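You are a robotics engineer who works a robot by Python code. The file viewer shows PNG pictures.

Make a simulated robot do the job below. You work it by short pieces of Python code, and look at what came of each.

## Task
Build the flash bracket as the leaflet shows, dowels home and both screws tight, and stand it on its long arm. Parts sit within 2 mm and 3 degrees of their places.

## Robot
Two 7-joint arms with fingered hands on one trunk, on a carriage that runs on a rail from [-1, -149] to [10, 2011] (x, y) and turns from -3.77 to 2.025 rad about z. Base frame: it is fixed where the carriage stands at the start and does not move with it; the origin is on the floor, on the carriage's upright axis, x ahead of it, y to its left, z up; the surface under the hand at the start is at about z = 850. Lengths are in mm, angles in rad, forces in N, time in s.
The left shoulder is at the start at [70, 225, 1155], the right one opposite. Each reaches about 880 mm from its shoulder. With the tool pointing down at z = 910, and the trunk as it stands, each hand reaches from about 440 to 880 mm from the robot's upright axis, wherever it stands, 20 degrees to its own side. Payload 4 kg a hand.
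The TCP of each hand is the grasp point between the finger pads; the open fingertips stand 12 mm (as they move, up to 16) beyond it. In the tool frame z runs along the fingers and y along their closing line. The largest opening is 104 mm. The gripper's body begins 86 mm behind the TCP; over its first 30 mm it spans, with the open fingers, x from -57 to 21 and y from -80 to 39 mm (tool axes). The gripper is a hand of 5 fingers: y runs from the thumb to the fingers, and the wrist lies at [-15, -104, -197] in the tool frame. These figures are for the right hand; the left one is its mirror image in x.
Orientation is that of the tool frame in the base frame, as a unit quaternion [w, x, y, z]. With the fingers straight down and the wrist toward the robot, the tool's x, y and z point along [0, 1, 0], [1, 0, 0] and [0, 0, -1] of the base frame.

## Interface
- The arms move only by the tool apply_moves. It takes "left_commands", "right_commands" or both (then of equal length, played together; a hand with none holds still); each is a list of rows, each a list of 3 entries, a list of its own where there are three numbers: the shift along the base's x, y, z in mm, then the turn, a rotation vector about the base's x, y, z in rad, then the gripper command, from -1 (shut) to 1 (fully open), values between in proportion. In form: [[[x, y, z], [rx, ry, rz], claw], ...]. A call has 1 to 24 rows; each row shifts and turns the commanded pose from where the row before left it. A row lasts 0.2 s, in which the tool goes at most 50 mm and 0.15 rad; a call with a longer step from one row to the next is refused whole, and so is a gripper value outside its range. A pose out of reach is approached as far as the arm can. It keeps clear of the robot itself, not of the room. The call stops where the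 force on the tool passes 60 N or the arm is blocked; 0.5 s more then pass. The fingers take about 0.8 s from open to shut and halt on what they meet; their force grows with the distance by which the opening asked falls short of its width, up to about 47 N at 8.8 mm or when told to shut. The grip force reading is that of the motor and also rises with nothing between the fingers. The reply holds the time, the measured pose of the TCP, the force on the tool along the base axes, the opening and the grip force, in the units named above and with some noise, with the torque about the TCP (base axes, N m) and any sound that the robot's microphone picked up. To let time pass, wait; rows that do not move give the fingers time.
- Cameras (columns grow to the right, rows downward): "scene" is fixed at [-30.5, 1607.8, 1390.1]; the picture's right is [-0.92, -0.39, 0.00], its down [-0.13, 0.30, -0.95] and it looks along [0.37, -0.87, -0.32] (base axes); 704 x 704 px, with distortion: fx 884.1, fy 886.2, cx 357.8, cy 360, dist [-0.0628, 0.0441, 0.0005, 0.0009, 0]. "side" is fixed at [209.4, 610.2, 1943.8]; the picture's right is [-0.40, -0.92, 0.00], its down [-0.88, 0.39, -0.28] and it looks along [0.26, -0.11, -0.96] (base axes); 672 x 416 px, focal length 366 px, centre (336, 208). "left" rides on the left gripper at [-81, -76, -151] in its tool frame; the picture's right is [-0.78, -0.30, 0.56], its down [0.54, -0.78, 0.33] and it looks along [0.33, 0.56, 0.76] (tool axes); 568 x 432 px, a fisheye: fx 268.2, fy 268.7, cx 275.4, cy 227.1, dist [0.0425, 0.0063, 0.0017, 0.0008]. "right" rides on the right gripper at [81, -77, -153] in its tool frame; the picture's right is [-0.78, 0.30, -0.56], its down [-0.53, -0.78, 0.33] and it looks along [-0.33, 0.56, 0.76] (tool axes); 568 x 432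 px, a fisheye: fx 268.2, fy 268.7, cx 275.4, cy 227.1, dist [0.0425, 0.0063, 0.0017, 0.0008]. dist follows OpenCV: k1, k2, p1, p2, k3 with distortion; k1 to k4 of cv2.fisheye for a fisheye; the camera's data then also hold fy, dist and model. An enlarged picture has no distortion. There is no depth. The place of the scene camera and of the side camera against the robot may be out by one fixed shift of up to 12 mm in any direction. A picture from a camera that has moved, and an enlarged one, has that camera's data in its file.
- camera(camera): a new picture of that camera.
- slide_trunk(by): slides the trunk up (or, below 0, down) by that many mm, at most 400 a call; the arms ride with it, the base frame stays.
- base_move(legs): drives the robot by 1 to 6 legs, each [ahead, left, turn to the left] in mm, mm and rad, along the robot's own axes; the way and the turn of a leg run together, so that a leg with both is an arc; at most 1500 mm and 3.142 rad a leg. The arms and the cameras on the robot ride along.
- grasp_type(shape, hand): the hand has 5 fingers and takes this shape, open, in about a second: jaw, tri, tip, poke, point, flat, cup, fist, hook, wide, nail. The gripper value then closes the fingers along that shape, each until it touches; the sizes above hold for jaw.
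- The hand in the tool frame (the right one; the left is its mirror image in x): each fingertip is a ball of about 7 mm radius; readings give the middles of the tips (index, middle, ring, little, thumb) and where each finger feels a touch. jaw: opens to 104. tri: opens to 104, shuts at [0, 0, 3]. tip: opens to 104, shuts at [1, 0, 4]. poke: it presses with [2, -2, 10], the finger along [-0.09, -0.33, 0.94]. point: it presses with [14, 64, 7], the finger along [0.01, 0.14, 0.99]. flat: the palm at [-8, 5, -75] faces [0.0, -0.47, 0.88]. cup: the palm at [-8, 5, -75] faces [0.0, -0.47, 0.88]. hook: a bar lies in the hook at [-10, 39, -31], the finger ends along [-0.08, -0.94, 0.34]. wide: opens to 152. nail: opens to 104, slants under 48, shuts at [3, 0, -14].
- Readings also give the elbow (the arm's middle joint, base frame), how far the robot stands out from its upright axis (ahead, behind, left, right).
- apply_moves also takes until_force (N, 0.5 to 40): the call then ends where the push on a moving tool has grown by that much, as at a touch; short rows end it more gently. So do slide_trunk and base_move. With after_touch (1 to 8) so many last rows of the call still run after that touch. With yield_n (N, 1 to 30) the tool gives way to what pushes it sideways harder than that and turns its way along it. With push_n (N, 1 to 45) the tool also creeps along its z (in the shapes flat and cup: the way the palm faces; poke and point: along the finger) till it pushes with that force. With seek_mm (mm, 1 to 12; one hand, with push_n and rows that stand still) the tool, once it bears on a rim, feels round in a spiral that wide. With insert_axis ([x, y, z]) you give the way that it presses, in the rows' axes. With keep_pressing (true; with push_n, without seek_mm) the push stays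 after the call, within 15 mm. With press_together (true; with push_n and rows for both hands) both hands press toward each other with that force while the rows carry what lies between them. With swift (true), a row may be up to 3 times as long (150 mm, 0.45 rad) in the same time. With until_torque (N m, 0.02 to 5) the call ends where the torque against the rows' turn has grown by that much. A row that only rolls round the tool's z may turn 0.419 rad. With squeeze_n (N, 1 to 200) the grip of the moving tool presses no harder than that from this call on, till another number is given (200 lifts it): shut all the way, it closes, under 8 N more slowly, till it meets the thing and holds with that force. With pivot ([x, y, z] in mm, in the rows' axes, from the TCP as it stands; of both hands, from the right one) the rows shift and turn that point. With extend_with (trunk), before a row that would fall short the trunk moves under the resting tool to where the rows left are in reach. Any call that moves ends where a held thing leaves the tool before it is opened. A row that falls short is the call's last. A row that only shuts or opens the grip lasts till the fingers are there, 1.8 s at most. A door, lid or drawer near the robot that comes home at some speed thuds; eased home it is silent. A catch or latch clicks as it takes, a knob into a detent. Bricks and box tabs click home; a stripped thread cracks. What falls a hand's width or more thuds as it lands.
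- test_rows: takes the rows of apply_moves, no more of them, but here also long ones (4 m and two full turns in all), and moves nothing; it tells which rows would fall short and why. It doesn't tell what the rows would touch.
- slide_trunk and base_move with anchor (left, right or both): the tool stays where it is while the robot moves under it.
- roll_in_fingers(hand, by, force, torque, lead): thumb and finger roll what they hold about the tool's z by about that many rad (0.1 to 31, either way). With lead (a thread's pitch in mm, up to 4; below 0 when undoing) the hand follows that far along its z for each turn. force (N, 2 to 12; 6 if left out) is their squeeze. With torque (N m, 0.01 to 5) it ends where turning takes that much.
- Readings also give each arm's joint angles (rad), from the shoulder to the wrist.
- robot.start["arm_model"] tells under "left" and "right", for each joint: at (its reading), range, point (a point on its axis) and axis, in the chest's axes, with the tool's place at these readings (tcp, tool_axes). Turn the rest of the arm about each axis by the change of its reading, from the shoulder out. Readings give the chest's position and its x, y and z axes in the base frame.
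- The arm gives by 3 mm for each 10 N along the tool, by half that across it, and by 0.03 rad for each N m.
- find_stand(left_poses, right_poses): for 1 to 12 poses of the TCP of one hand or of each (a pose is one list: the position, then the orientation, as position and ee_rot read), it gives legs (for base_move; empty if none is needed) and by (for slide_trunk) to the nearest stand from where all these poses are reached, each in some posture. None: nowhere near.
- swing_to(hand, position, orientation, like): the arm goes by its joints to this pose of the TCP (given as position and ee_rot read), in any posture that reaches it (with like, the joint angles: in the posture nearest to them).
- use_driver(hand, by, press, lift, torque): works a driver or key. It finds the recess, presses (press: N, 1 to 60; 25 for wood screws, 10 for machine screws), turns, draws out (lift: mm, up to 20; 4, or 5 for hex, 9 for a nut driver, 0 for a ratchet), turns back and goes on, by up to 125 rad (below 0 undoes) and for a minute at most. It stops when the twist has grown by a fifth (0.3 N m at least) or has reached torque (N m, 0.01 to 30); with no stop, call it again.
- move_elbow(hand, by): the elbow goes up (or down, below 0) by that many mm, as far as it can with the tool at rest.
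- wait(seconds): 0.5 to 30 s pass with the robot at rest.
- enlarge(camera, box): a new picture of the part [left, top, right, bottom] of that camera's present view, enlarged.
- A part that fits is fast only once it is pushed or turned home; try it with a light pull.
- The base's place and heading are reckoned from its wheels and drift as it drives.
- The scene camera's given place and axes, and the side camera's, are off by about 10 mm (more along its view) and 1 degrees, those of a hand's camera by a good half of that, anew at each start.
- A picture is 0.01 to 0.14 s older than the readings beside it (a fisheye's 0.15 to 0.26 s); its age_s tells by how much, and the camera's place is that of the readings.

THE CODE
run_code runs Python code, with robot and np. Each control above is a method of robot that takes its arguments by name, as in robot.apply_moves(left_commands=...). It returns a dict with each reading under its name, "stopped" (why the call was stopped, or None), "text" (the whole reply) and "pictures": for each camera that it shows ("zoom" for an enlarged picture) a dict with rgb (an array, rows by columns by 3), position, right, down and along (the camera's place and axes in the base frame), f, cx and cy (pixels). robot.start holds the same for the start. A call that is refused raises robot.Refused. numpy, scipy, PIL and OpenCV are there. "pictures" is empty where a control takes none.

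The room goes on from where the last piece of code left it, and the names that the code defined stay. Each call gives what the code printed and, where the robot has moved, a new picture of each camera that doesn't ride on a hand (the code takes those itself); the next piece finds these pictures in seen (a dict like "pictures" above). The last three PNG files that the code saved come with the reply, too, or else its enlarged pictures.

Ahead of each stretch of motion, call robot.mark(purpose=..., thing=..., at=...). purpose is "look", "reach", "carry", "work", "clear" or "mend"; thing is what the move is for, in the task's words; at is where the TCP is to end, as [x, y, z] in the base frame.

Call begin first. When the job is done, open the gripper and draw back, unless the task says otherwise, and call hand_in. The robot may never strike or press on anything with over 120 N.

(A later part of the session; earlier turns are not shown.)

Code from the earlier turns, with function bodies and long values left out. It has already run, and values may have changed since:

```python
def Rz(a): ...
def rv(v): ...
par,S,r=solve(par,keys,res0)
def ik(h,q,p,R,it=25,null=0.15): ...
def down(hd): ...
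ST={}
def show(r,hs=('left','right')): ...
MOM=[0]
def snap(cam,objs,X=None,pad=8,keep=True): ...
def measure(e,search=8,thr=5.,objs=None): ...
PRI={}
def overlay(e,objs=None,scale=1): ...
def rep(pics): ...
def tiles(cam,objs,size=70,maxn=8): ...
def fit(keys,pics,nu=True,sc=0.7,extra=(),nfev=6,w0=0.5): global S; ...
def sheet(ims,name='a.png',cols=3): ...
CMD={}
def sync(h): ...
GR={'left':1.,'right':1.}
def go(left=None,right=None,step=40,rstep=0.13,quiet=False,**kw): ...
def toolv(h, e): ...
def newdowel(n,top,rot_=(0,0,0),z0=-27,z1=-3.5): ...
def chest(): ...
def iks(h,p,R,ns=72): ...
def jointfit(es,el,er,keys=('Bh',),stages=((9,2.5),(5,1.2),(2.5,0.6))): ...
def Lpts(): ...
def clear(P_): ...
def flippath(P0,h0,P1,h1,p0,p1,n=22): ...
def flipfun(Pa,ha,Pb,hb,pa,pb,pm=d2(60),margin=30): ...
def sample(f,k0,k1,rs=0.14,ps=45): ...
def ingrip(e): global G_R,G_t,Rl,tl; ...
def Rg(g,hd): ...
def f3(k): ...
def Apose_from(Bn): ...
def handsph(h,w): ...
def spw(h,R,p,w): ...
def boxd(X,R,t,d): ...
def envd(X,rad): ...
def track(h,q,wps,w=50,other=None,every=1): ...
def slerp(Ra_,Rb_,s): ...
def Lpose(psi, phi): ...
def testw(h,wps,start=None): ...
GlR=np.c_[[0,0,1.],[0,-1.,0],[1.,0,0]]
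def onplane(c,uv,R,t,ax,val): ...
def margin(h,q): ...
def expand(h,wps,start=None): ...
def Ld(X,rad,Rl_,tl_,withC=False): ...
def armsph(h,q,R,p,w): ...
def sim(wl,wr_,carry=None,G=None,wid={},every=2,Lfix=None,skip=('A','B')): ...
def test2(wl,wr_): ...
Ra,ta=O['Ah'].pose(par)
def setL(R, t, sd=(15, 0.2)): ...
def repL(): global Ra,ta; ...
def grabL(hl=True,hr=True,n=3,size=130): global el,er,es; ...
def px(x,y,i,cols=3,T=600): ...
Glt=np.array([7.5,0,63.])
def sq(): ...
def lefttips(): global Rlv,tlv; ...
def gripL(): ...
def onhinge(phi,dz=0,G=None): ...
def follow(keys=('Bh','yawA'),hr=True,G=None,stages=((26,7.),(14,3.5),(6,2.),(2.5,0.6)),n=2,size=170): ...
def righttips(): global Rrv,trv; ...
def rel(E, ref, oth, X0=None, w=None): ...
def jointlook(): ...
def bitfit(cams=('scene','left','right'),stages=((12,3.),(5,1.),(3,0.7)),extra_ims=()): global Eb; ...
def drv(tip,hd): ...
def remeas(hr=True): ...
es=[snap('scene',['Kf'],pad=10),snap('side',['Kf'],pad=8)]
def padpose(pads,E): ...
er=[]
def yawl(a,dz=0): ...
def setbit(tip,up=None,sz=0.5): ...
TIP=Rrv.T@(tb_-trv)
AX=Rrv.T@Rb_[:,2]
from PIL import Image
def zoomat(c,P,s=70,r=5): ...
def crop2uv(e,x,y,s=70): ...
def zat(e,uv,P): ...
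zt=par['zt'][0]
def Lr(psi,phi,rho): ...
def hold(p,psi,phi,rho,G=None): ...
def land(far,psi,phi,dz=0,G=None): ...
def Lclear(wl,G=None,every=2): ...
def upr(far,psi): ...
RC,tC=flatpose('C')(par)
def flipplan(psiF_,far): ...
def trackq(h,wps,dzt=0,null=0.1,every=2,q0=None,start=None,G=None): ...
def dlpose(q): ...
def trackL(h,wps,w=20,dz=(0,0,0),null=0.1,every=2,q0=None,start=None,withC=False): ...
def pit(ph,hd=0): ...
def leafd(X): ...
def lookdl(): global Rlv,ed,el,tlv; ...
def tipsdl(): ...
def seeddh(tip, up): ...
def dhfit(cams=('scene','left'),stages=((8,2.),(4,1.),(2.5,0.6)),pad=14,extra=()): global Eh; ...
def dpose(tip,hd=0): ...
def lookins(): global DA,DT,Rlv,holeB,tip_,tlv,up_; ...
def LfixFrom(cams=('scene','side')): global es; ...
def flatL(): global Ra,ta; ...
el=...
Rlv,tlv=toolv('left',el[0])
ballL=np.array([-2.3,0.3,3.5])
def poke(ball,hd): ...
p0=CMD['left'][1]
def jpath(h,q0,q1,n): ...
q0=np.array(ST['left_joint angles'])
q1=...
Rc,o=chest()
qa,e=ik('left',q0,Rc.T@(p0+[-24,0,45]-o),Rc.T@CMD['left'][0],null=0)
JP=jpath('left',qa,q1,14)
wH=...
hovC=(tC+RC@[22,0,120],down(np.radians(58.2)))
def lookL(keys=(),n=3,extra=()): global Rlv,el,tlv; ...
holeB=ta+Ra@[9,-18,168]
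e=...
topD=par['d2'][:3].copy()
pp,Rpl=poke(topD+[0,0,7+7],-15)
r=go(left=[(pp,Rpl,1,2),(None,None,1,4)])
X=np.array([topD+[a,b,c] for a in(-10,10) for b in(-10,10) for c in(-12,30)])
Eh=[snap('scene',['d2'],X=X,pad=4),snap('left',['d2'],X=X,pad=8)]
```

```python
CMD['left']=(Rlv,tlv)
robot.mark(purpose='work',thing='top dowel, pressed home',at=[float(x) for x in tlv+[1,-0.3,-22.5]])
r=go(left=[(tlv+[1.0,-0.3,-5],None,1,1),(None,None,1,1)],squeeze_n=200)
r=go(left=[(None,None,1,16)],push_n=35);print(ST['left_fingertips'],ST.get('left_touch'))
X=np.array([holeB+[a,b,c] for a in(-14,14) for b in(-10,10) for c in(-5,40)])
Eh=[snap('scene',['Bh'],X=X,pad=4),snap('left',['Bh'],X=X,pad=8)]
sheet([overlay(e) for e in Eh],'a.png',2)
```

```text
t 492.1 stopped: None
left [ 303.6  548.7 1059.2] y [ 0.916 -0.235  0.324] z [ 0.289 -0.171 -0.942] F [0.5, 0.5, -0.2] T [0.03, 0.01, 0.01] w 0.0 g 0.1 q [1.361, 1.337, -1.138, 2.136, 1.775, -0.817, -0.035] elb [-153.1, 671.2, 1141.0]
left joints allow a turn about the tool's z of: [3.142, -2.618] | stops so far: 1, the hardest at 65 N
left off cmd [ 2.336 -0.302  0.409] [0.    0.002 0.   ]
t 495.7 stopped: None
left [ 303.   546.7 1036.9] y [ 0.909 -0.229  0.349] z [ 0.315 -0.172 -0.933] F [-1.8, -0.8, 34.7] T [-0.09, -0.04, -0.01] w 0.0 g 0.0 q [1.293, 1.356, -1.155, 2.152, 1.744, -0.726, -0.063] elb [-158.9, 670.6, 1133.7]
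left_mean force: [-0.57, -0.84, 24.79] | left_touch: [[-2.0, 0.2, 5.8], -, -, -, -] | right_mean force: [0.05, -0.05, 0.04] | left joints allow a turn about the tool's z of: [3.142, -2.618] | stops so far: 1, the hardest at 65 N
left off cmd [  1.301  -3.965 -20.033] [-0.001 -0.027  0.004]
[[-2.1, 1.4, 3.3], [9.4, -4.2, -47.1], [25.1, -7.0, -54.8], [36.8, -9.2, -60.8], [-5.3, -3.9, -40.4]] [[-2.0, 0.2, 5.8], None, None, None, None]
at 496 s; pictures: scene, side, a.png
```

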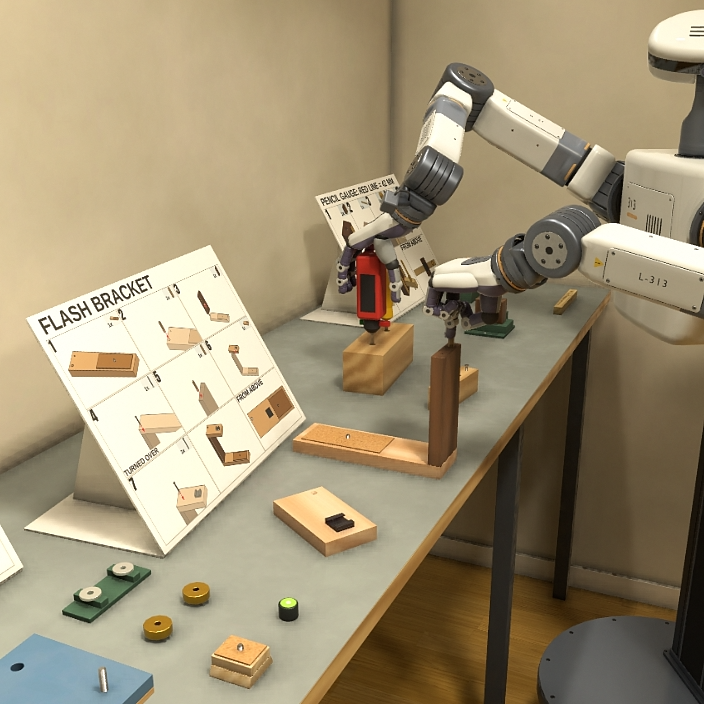

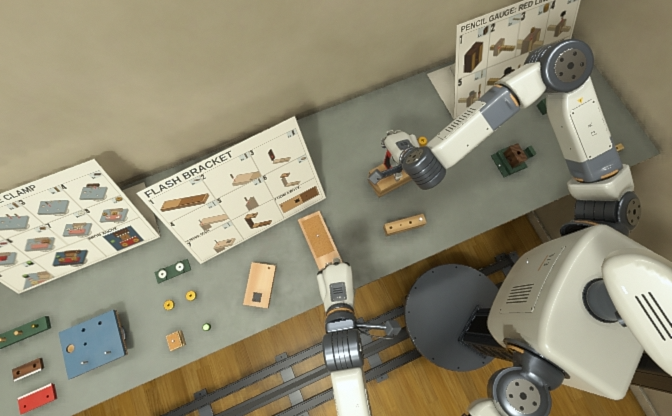

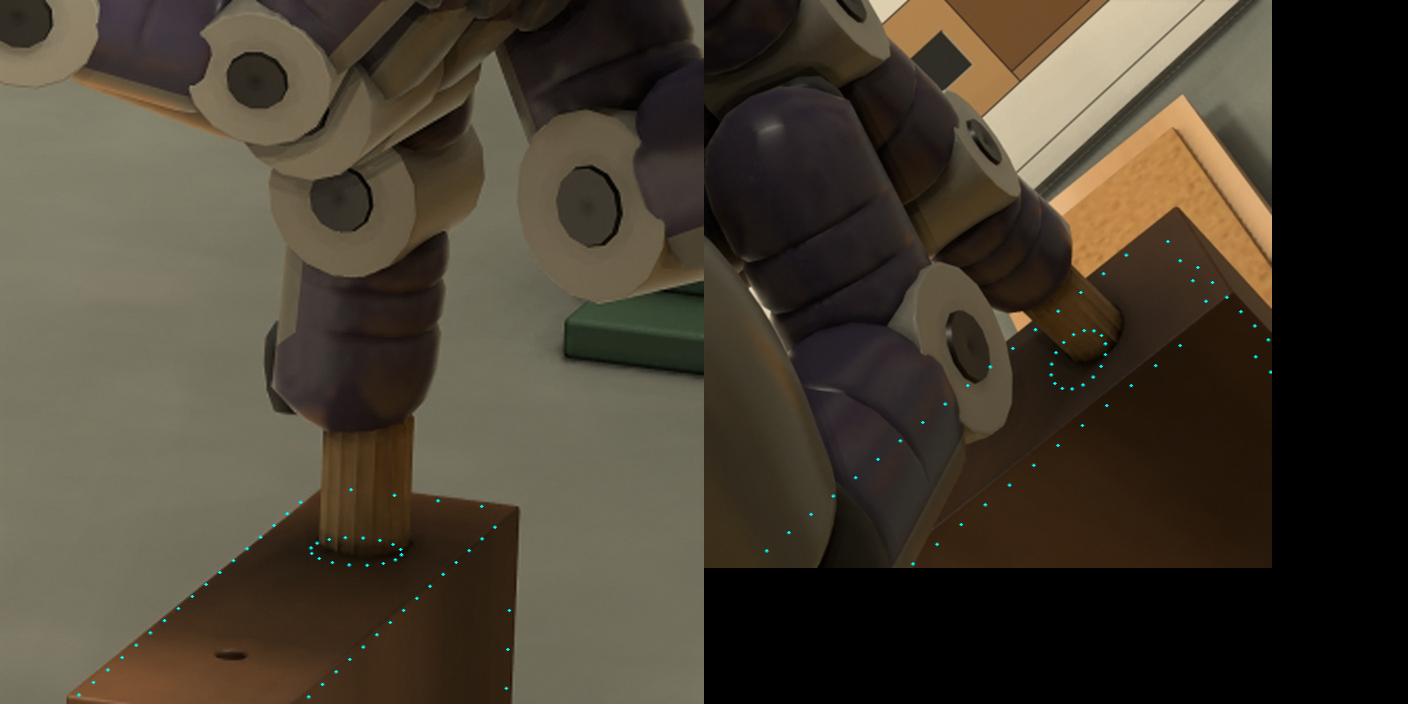

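```python
z0=ST['left_position'][2]
r=go(left=[(None,None,1,7)],push_n=43);print('sank',z0-ST['left_position'][2],ST['left_fingertips'][0])
Eh=[snap('scene',['Bh'],X=X,pad=4)]
p0=CMD['left'][1]
robot.mark(purpose='clear',thing='top dowel',at=[float(x) for x in p0+[0,0,60]])
r=go(left=[(p0+[0,0,20],None,1,2),(p0+[0,0,65],None,1,1),(None,None,1,2)])
flatL();LfixFrom();holeB=ta+Ra@[9,-18,168];lookL()
newdowel('d2',holeB+[0,0,12],z0=-10)
Eh+=[snap('scene',['d2'],X=X,pad=4),snap('left',['d2'],X=X,pad=8)]
for s_,sc_ in((12,3.),(8,2.),(4,1.),(2.5,0.6)):
    for e in Eh[1:]: measure(e,s_,thr=2.5)
    fit(['d2'],Eh[1:],nu=False,sc=sc_,nfev=4)
rep(Eh[1:]);print('dowel top-hole',par['d2'][:3]-holeB,par['d2'][3:])
sheet([overlay(e) for e in Eh+el],'a.png',3)
```

```text
t 497.5 stopped: None
left [ 302.5  545.6 1034.2] y [ 0.906 -0.23   0.356] z [ 0.322 -0.172 -0.931] F [-1.6, -1.9, 43.7] T [-0.13, -0.01, -0.04] w 0.0 g 0.0 q [1.279, 1.36, -1.159, 2.152, 1.74, -0.707, -0.073] elb [-163.1, 672.0, 1132.1]
left_mean force: [-0.66, -1.5, 39.74] | left_touch: [[-2.1, -1.2, 6.3], -, -, -, -] | right_mean force: [-0.16, 0.07, 0.05] | left joints allow a turn about the tool's z of: [3.142, -2.618] | stops so far: 1, the hardest at 65 N
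left off cmd [ 0.516  0.134 -4.835] [ 0.    -0.006  0.001]
sank 2.7000000000000455 [-1.3, 0.0, 2.7]
t 498.9 stopped: None
left [ 304.4  547.5 1074.1] y [ 0.916 -0.234  0.324] z [ 0.289 -0.174 -0.941] F [-0.1, -0.1, 0.0] T [0.01, 0.03, 0.0] w 0.0 g 0.0 q [1.365, 1.319, -1.089, 2.129, 1.78, -0.86, -0.007] elb [-146.8, 675.4, 1138.6]
left_mean force: [-0.02, -0.08, 0.06] | right_mean force: [0.1, -0.03, -0.08] | left joints allow a turn about the tool's z of: [3.142, -3.142] | stops so far: 1, the hardest at 65 N
left off cmd [  0.433   0.316 -22.366] [-0.002  0.035 -0.003]
[('scene', 373, 0.4), ('side', 68, 2.11)]
yaw [0.007] gap [0.06] ta [294.817 562.674 850.67 ] phi -179.99586376719023 psi 180.26819735290957 v_z 9.085265802378396e-05
 far [array([515. , 528.7, 868.7]), array([514.6, 598.7, 868.7])] Bend [array([ 313. ,  527.7, 1018.7]), array([ 312.6,  597.7, 1018.7]), array([ 295. ,  527.7, 1018.7]), array([ 294.6,  597.7, 1018.7])]
[('left', 175, 0.25)]
nl121 [-2.524  5.148  1.457  0.006  0.008 -0.013]
[('scene', 44, 0.29), ('left', 56, 0.1)]
dowel top-hole [-0.778  0.083 11.522] [ 0.   -0.01 -0.  ]
sheet scale 0.8522727272727273
at 499 s; pictures: scene, side, a.png
```

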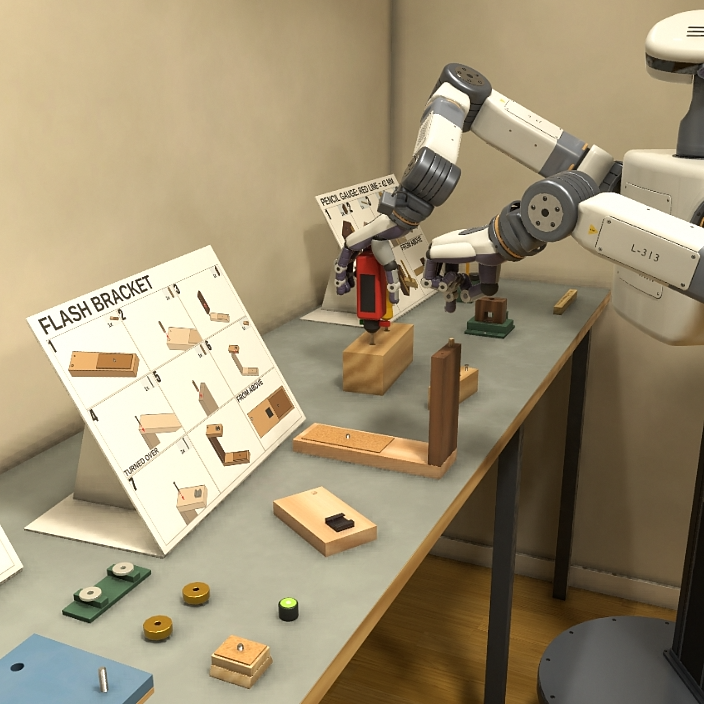

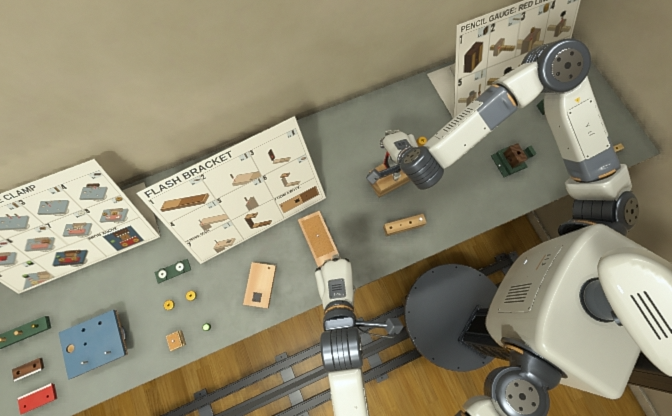

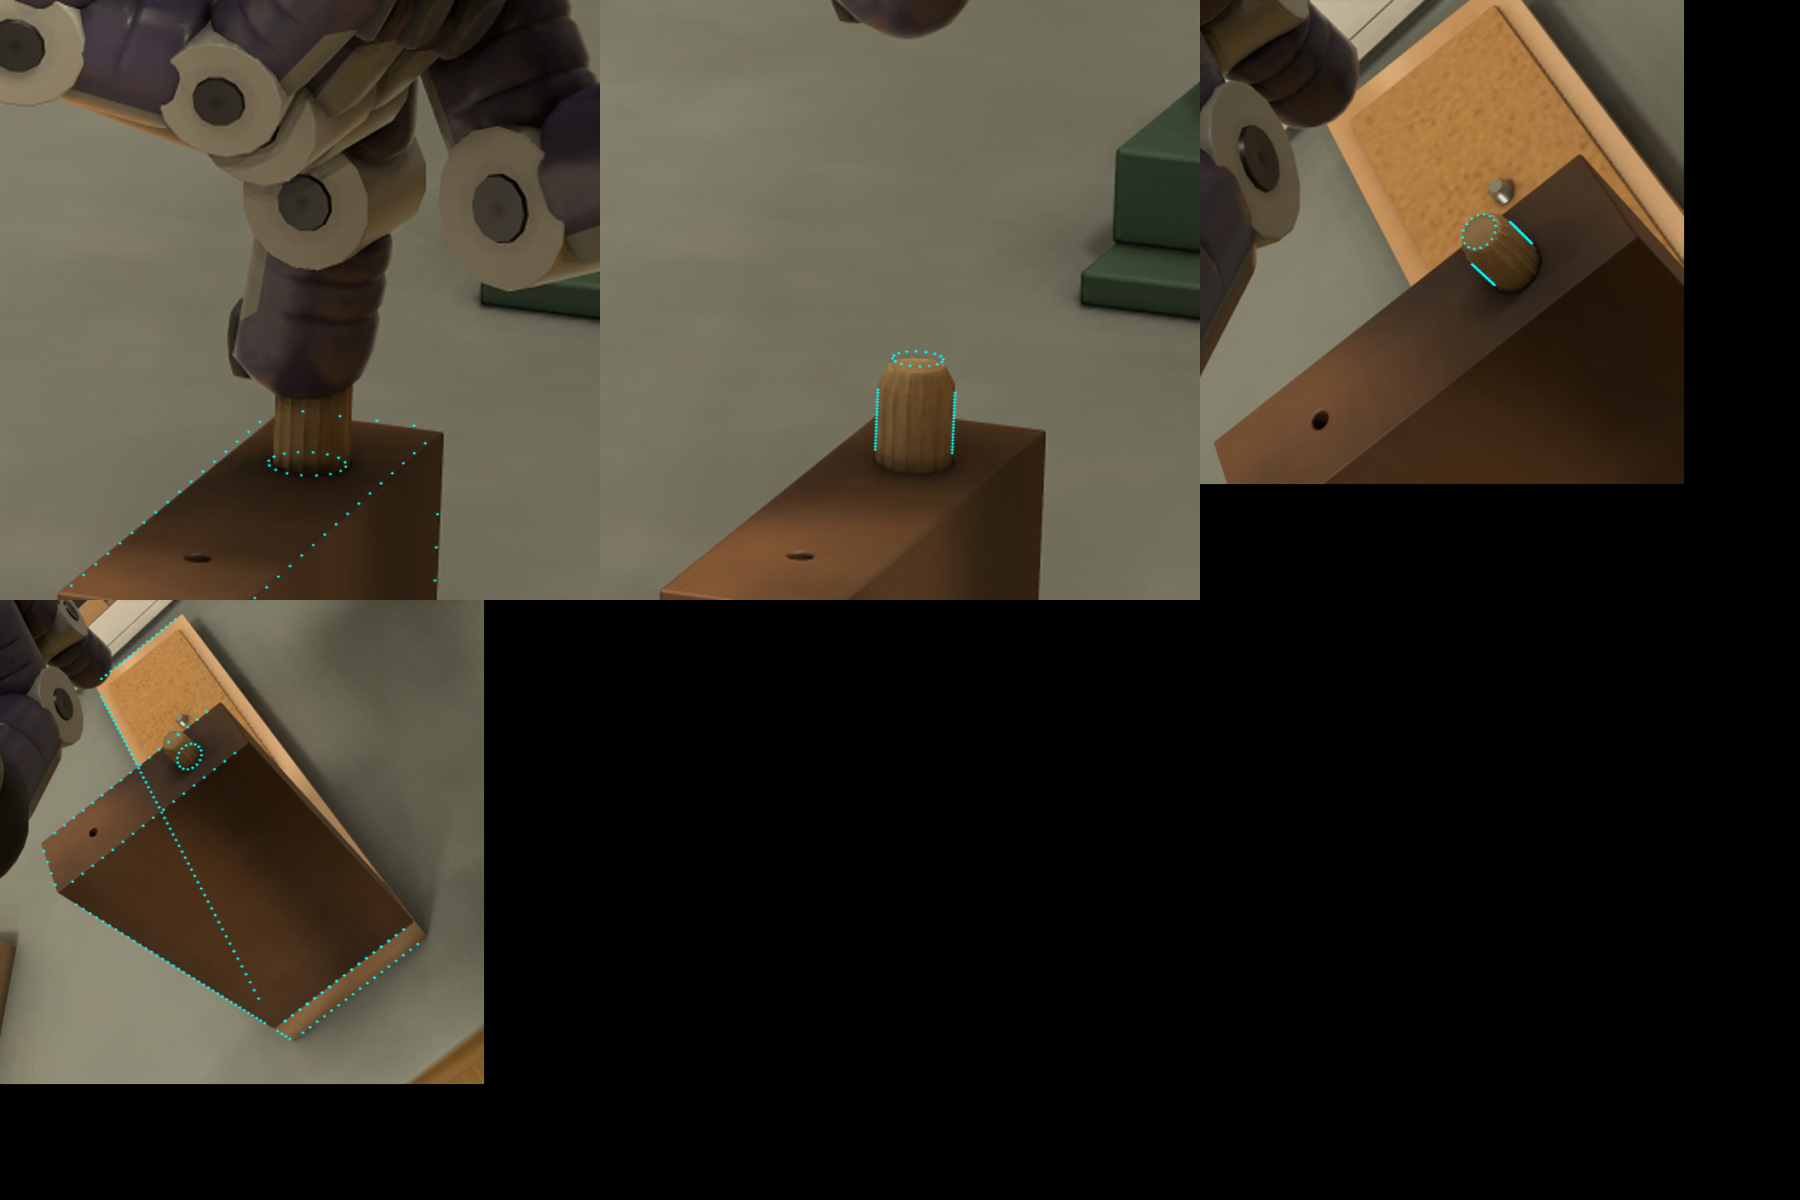

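```python
setL(Ra,ta);grabL(hr=False,n=2,size=170);par[el[0]['nu']][:]=0
jointfit(es,el,er,keys=('Bh','yawA','gap'),stages=((16,5.),(10,3.),(6,2.),(2.5,0.6)));repL();print(par[el[0]['nu']])
sheet([overlay(e) for e in es+el],'a.png',2)
```

```text
[('scene', 376, 0.07), ('side', 66, 0.1), ('left', 175, 0.15)]
yaw [0.131] gap [-0.021] ta [294.573 564.45  851.067] phi 179.99396582858074 psi 180.31006491384477 v_z 0.016281856146908524
 far [array([514.8, 530.4, 868.5]), array([514.4, 600.3, 869.6])] Bend [array([ 312.8,  526.8, 1018.5]), array([ 312.4,  596.8, 1019.6]), array([ 294.8,  526.7, 1018.5]), array([ 294.4,  596.7, 1019.6])]
[ 0.619  3.023  1.378 -0.     0.    -0.001]
at 499 s; pictures: a.png
```

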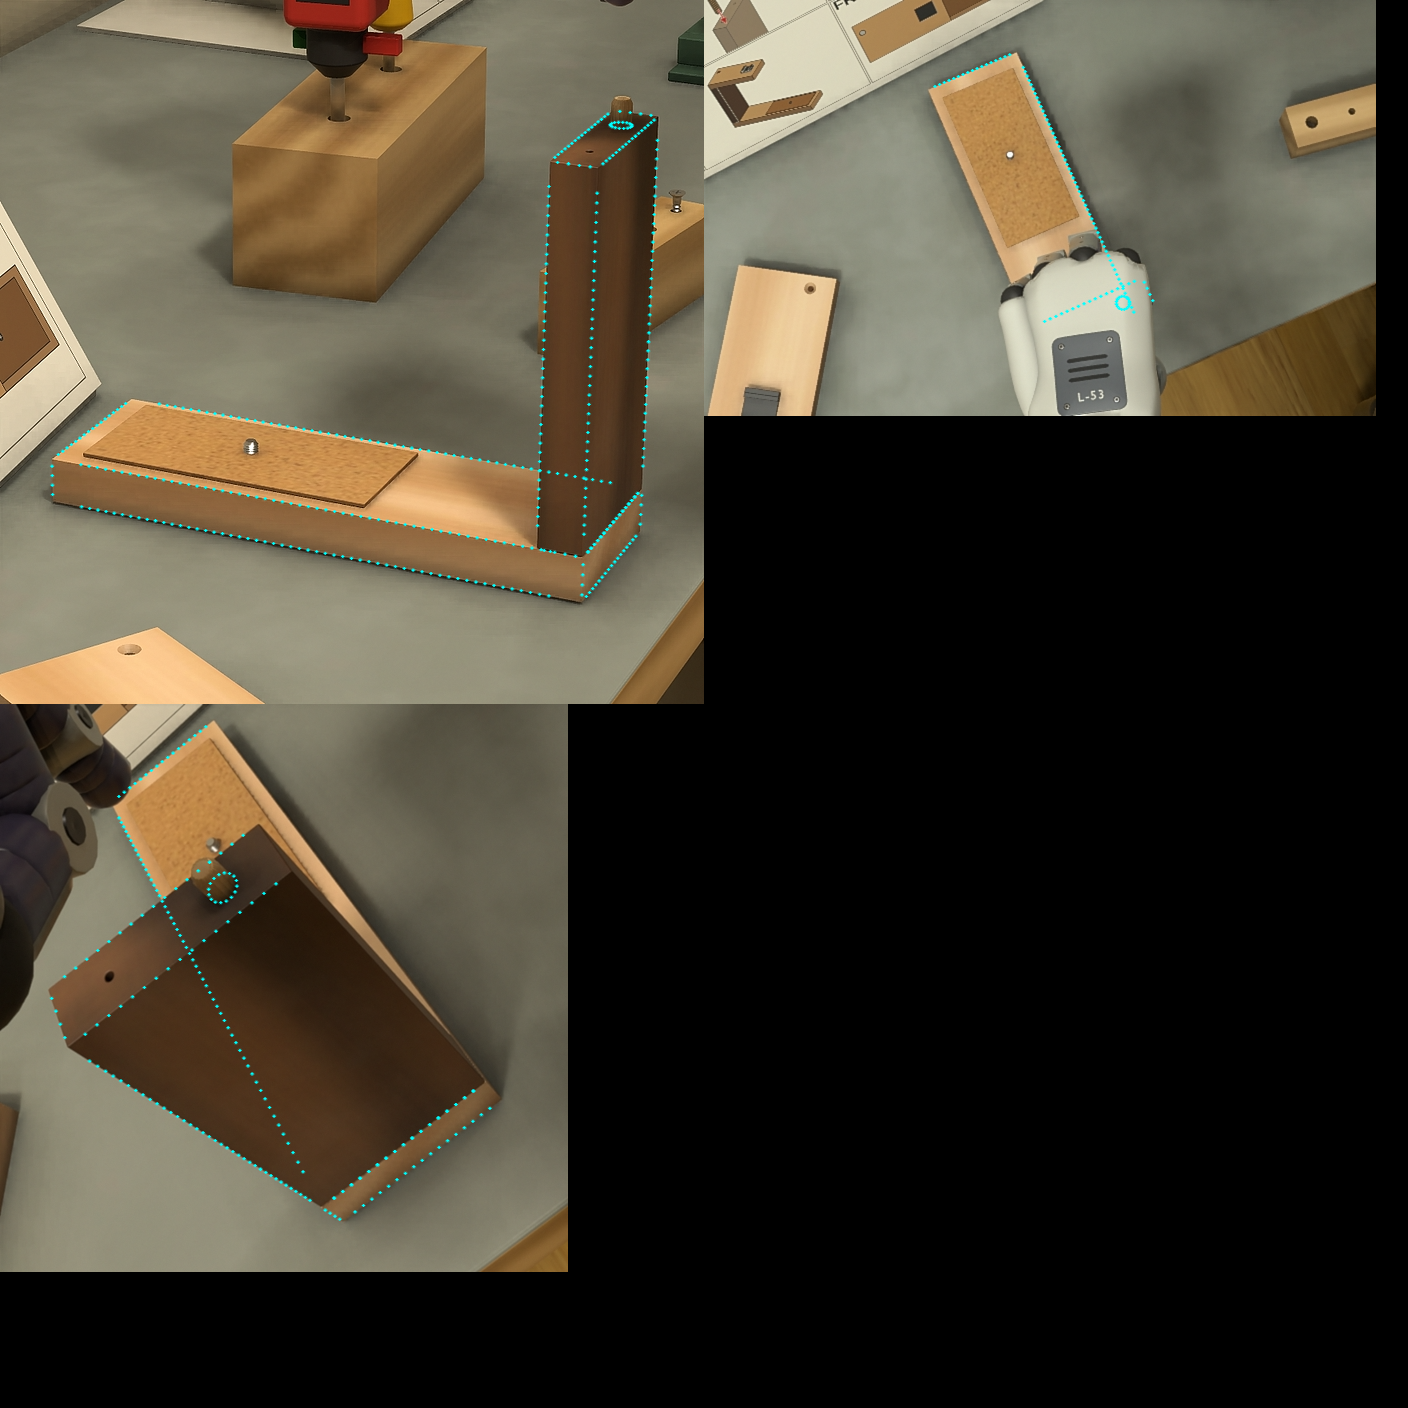

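```python
pts_=[[18,35,18],[0,35,18],[0,-35,18],[220,35,0],[0,35,0],[0,-35,0]]
ZZ=[zoomat('scene',ta+Ra@p) for p in pts_]
Image.fromarray(np.vstack([np.hstack([z[0] for z in ZZ[:3]]),np.hstack([z[0] for z in ZZ[3:]])])).save('a.png')
e=snap('left',['Ah'],X=np.array([ta+Ra@[0,v,w] for v in(-35,35) for w in(0,25)]),pad=6,keep=False);Image.fromarray(((e['p']['rgb']/255.)**0.6*255).astype(np.uint8)).save('b.png')
```

```text
at 499 s; pictures: a.png, b.png
```

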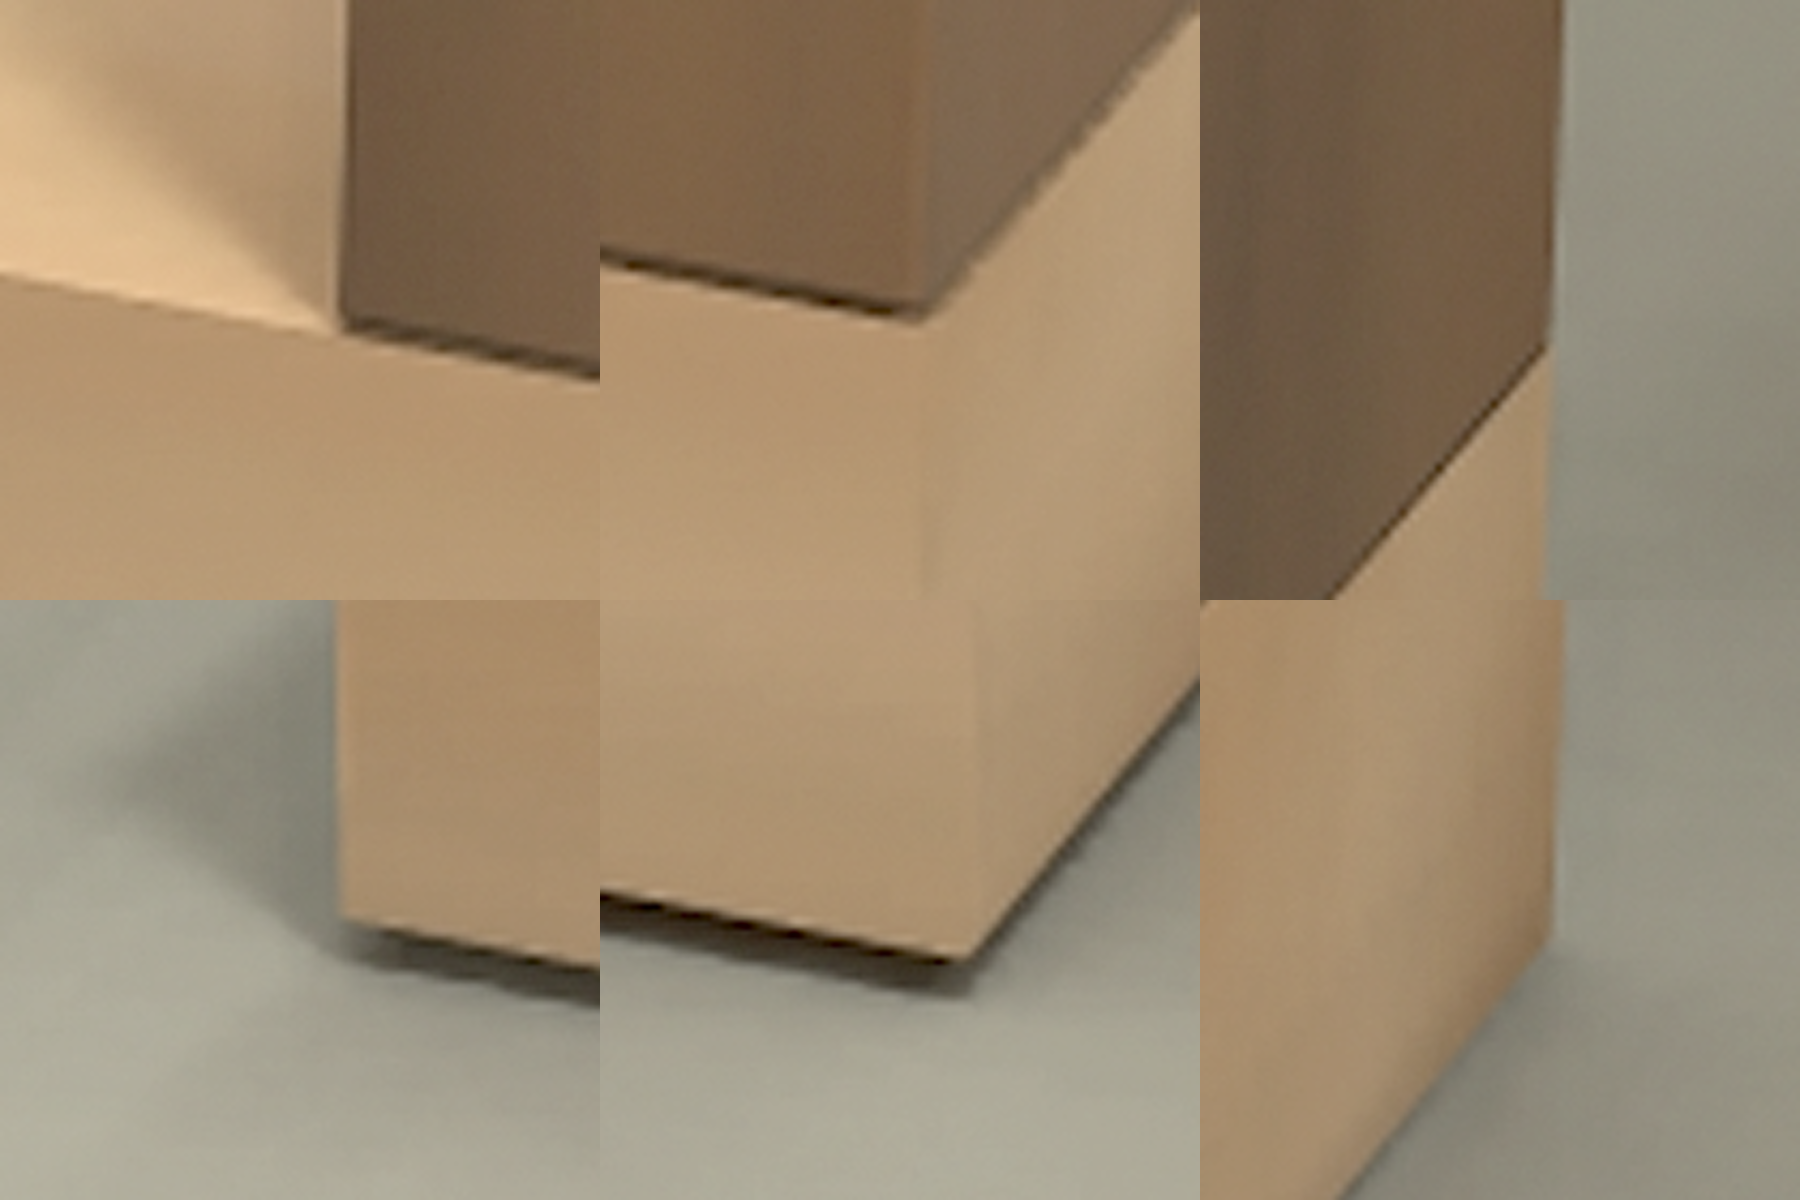

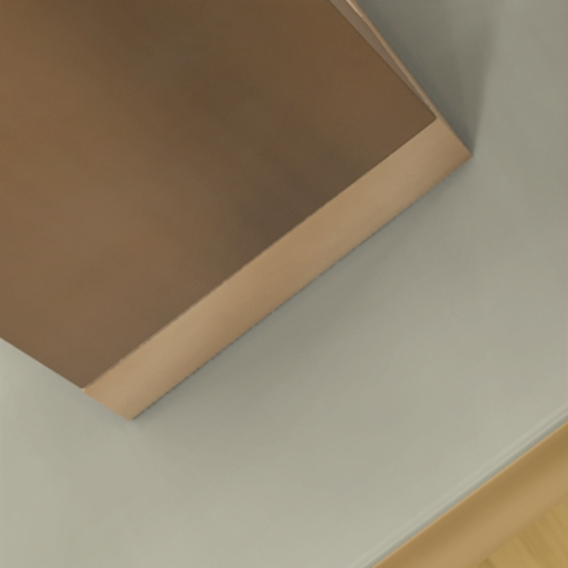

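```python
Rlv,tlv=toolv('left',el[0]);CMD['left']=(Rlv,tlv);holeB=ta+Ra@[9,-18,168]
newdowel('d2',holeB+Ra@[0,0,10.5],z0=-9)
Eh=[snap('scene',['d2'],X=X,pad=4),snap('left',['d2'],X=X,pad=8)]
for s_,sc_ in((8,2.),(4,1.),(2.5,0.6)):
    for e in Eh: measure(e,s_,thr=2.5)
    fit(['d2'],Eh,nu=False,sc=sc_,nfev=4)
rep(Eh);print('dowel top in L',Ra.T@(par['d2'][:3]-ta));hD=(Ra.T@(par['d2'][:3]-ta))[2]-168
rhoS=np.degrees(np.arctan2(hD,50.4));print(hD,rhoS)
def stand(xy,psi,dz=0):
    R=Lr(psi,0,rhoS);return R,np.r_[xy,zt+dz]-R@[9,35,168]
TIP0,AX0=np.array([-9.4,0.5,155.1]),np.array([0,0,-1.])
def drv2(tip,up,hd,TIP_=None,AX_=None):
    TIP_=TIP if TIP_ is None else TIP_;AX_=AX if AX_ is None else AX_
    a=np.cross([0,0,1.],up);a=a*np.arcsin(np.linalg.norm(a))/max(np.linalg.norm(a),1e-9)
    R=rv(a)@down(np.radians(hd))@rv(np.cross(AX_,[0,0,-1.]));return np.array(tip,float)-R@TIP_,R
sync('right')
for xy in((318,540),(330,510),(350,520)):
    R_,t_=stand(xy,-5);hd_=t_+R_@[9,18,0];up=-R_[:,2];res=[]
    for hd in range(-20,111,15):
        w=[(CMD['right'][1]+[0,0,110],CMD['right'][0]),drv2(hd_+[60,-70,25],[0,0,1.],45,TIP0,AX0),drv2(hd_+up*5,up,55,TIP0,AX0),drv2(hd_+up*5,up,hd,TIP0,AX0)]
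        res.append((hd,testw('right',w).startswith('every')))
    print(xy,np.round(hd_),[h for h,o_ in res if o_])
sheet([overlay(e) for e in Eh],'a.png',2)
```

```text
[('scene', 54, 0.3), ('left', 55, 0.25)]
dowel top in L [  8.731 -17.704 178.442]
10.442106162485459 11.705197281519457
(318, 540) [ 316.  523. 1019.] [-20, -5, 10, 25, 40, 55, 70, 85, 100]
(330, 510) [ 328.  493. 1019.] [-20, -5, 10, 25, 40, 55, 70, 85, 100]
(350, 520) [ 348.  503. 1019.] [-20, -5, 10, 25, 40, 55, 70, 85, 100]
at 499 s; pictures: scene, side, a.png
```

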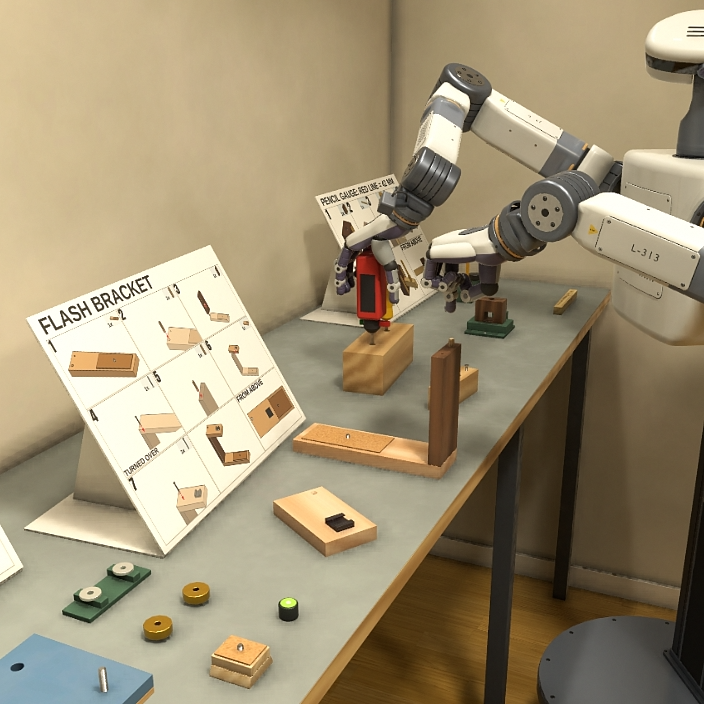

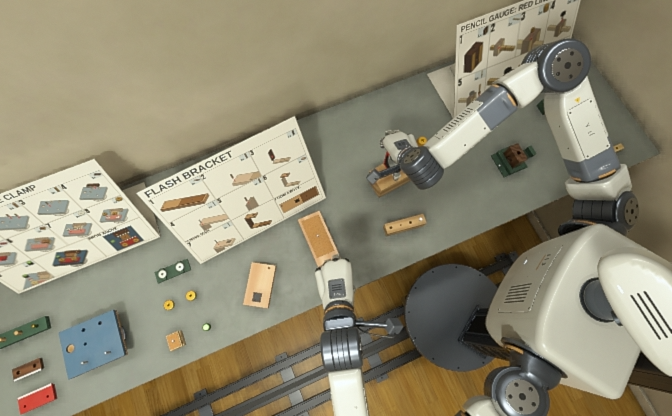

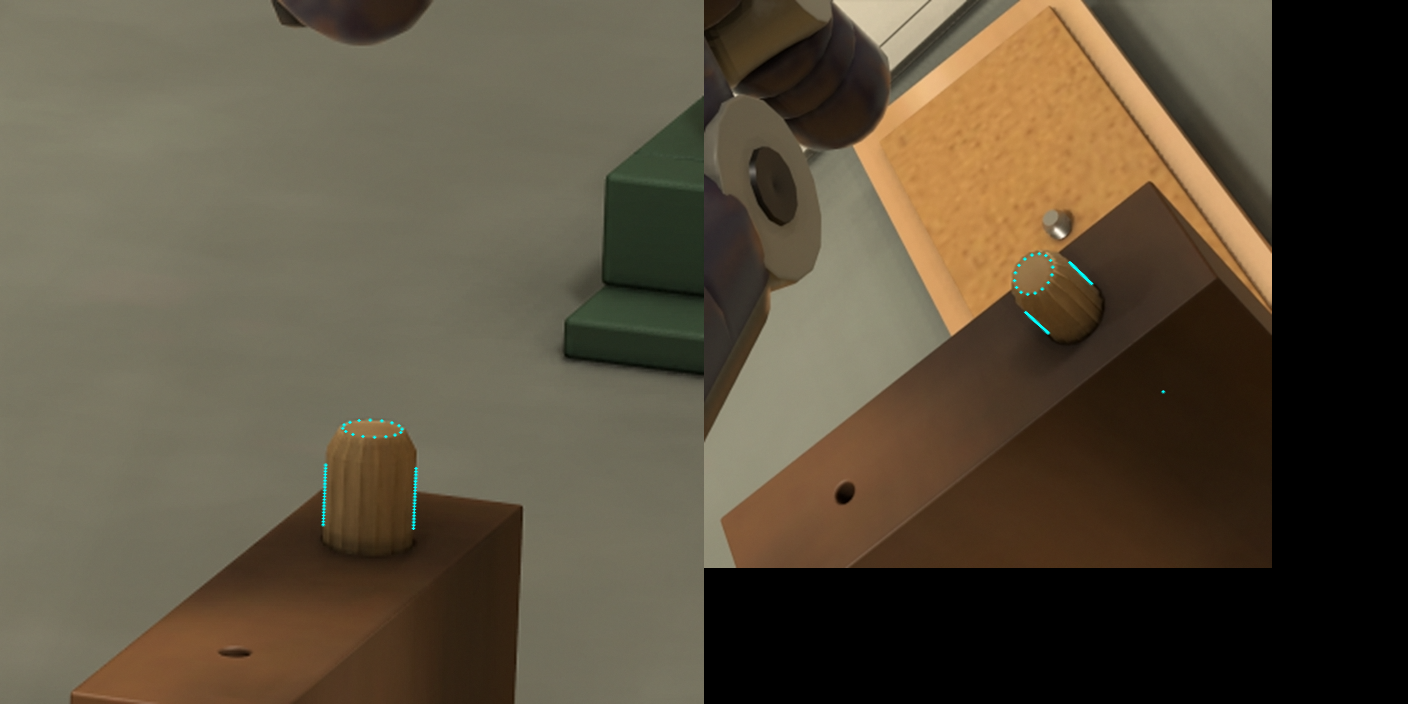

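```python
print(GlR,Glt)
Rg=Rz(np.arctan2(Ra[1,0],Ra[0,0]))@GlR;pg=ta+Ra@[7,0,66]
q0=np.array(ST['left_joint angles'])
Q,E=iks('left',[262,560,1075],Rg,72);i=np.argmin(np.abs(E[:,2]-1140)+1000*(Q[:,5]<0)+1000*(E[:,1]<450)+1000*(Q[:,0]<0));q1=Q[i];print(q1,E[i])
JP=jpath('left',q0,q1,15)
off=CMD['left'][1]-JP[0][0];print(off)
wI=[(p+off*(1-j/15)+[0,0,10*np.sin(np.pi*min(j/8,1))],R,1,1) for j,(p,R) in enumerate(JP) if j>0]+[([252,563,990],Rg,1,2),(pg+[-45,0,8],Rg,1,2),(pg+[-14,0,0],Rg,1,1),(None,None,1,3)]
_=trackL('left',wI,w=104,every=2,null=0.03);test2(wI,None)
```

```text
[[ 0.  0.  1.]
 [ 0. -1.  0.]
 [ 1.  0.  0.]] [ 7.5  0.  63. ]
[ 1.416  1.656 -1.626  2.167  0.11   0.703 -0.282] [-249.039  630.074 1149.744]
[-0.041  0.681 -1.019]
2 [ 329.  592. 1084.] [ 1.33  1.36 -1.09  2.13  1.56 -0.68 -0.05] e0 [-159.  672. 1137.] hand (173, 29) arm 193 oth 150 {}
4 [ 341.  627. 1099.] [ 1.28  1.4  -1.09  2.13  1.36 -0.49 -0.1 ] e0 [-173.  668. 1136.] hand (188, 58) arm 188 oth 169 {}
6 [ 344.  647. 1111.] [ 1.22  1.44 -1.1   2.14  1.18 -0.27 -0.19] e0 [-188.  662. 1137.] hand (207, 87) arm 181 oth 180 {}
8 [ 339.  649. 1117.] [ 1.22  1.49 -1.19  2.15  1.13 -0.04 -0.4 ] e0 [-203.  656. 1141.] hand (211, 99) arm 176 oth 180 {}
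10 [ 327.  636. 1121.] [ 1.59  1.54 -1.64  2.15  0.69  0.19 -0.22] e0 [-216.  649. 1148.] hand (197, 102) arm 179 oth 171 {}
12 [ 307.  610. 1113.] [ 1.57  1.59 -1.68  2.16  0.44  0.39 -0.22] e0 [-230.  642. 1147.] hand (190, 90) arm 185 oth 164 {}
14 [ 280.  577. 1091.] [ 1.52  1.63 -1.7   2.16  0.21  0.6  -0.25] e0 [-243.  634. 1147.] hand (190, 63) arm 194 oth 173 {}
16 [ 257.  561. 1032.] [ 1.44  1.64 -1.79  2.13  0.16  0.73 -0.46] e0 [-244.  633. 1145.] hand (151, 33) arm 196 oth 206 {}
18 [254. 563. 958.] [ 1.33  1.54 -1.92  2.03  0.3   0.8  -0.76] e0 [-219.  648. 1136.] hand (82, 35) arm 197 oth 247 {}
20 [288. 563. 917.] [ 1.25  1.38 -1.93  1.91  0.4   0.8  -0.9 ] e0 [-172.  667. 1117.] hand (37, 15) arm 165 oth 250 {}
22 [288. 563. 917.] [ 1.23  1.38 -1.9   1.91  0.4   0.8  -0.9 ] e0 [-173.  667. 1116.] hand (37, 15) arm 165 oth 250 {}
23 [288. 563. 917.] [ 1.22  1.38 -1.89  1.91  0.39  0.8  -0.89] e0 [-173.  666. 1116.] hand (37, 15) arm 165 oth 250 {}
23 rows: every row is in reach
at 499 s; pictures: scene, side
```

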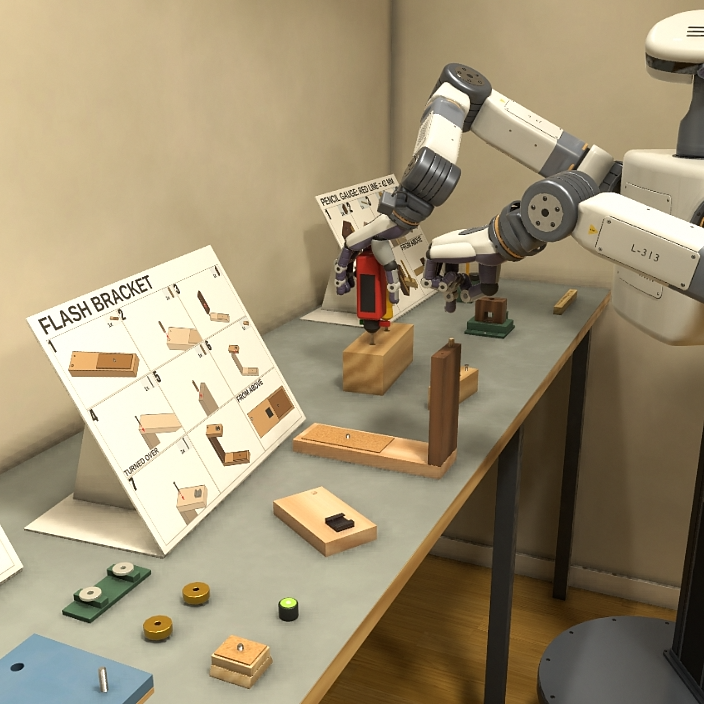

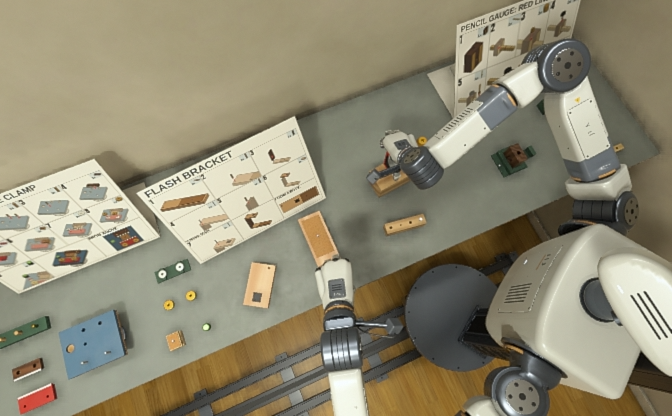

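```python
robot.mark(purpose='mend',thing='bracket, gripped to turn it over and retighten the first screw',at=[float(x) for x in pg])
r=robot.grasp_type(shape='jaw',hand='left');MOM[0]+=1;GR['left']=1
r=go(left=wI)
setL(Ra,ta,sd=(3,0.02));grabL(hr=False,n=3,size=150);par[el[0]['nu']][:]=[1.5,2.5,-1,0,0,0]
jointfit(es,el,er,keys=('Bh',),stages=((18,5.),(10,3.),(5,1.5),(2.5,0.6)));repL();print(par[el[0]['nu']]);lefttips();sheet([overlay(e) for e in es+el],'a.png',3)
```

```text
t 504.7 stopped: None
left [284.8 565.7 916.5] y [ 0.011 -1.     0.003] z [1.    0.011 0.006] F [-0.5, -0.4, 0.3] T [-0.03, 0.02, 0.01] w 97.7 g 0.1 q [1.065, 1.391, -1.731, 1.899, 0.365, 0.801, -0.881] elb [-176.4, 665.8, 1110.2]
left_mean force: [-0.14, 0.07, 0.2] | right_mean force: [0.0, 0.18, 0.23] | left joints allow a turn about the tool's z of: [0.873, -3.84] | stops so far: 1, the hardest at 65 N
left off cmd [-3.887 -0.689  0.553] [-0.002 -0.004  0.003]
[('scene', 386, 0.1), ('side', 97, 0.26), ('left', 135, 0.29), ('left', 134, 0.17), ('left', 78, 0.21)]
yaw [0.131] gap [-0.021] ta [294.592 564.369 851.006] phi 179.99790916900545 psi 180.34267389076115 v_z 0.0164636231515901
 far [array([514.8, 530.4, 868.4]), array([514.4, 600.4, 869.6])] Bend [array([ 312.8,  526.7, 1018.4]), array([ 312.4,  596.7, 1019.6]), array([ 294.8,  526.6, 1018.4]), array([ 294.4,  596.6, 1019.6])]
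[ 2.848  3.136 -1.292  0.001 -0.002 -0.004]
left in L [-9.29   3.313 65.552] rot vs plan [ 0.086  0.168 -1.221]
[[ -5.295 -50.579  61.511]
 [ -5.334 -55.837  77.626]
 [ -8.181 -55.502  93.514]
 [-28.033 -52.68  110.   ]
 [ -7.375  62.195  63.902]]
[array([-3. ,  4.5, 63.4]), None, None, None, None]
sheet scale 0.8522727272727273
at 509 s; pictures: scene, side, a.png
```

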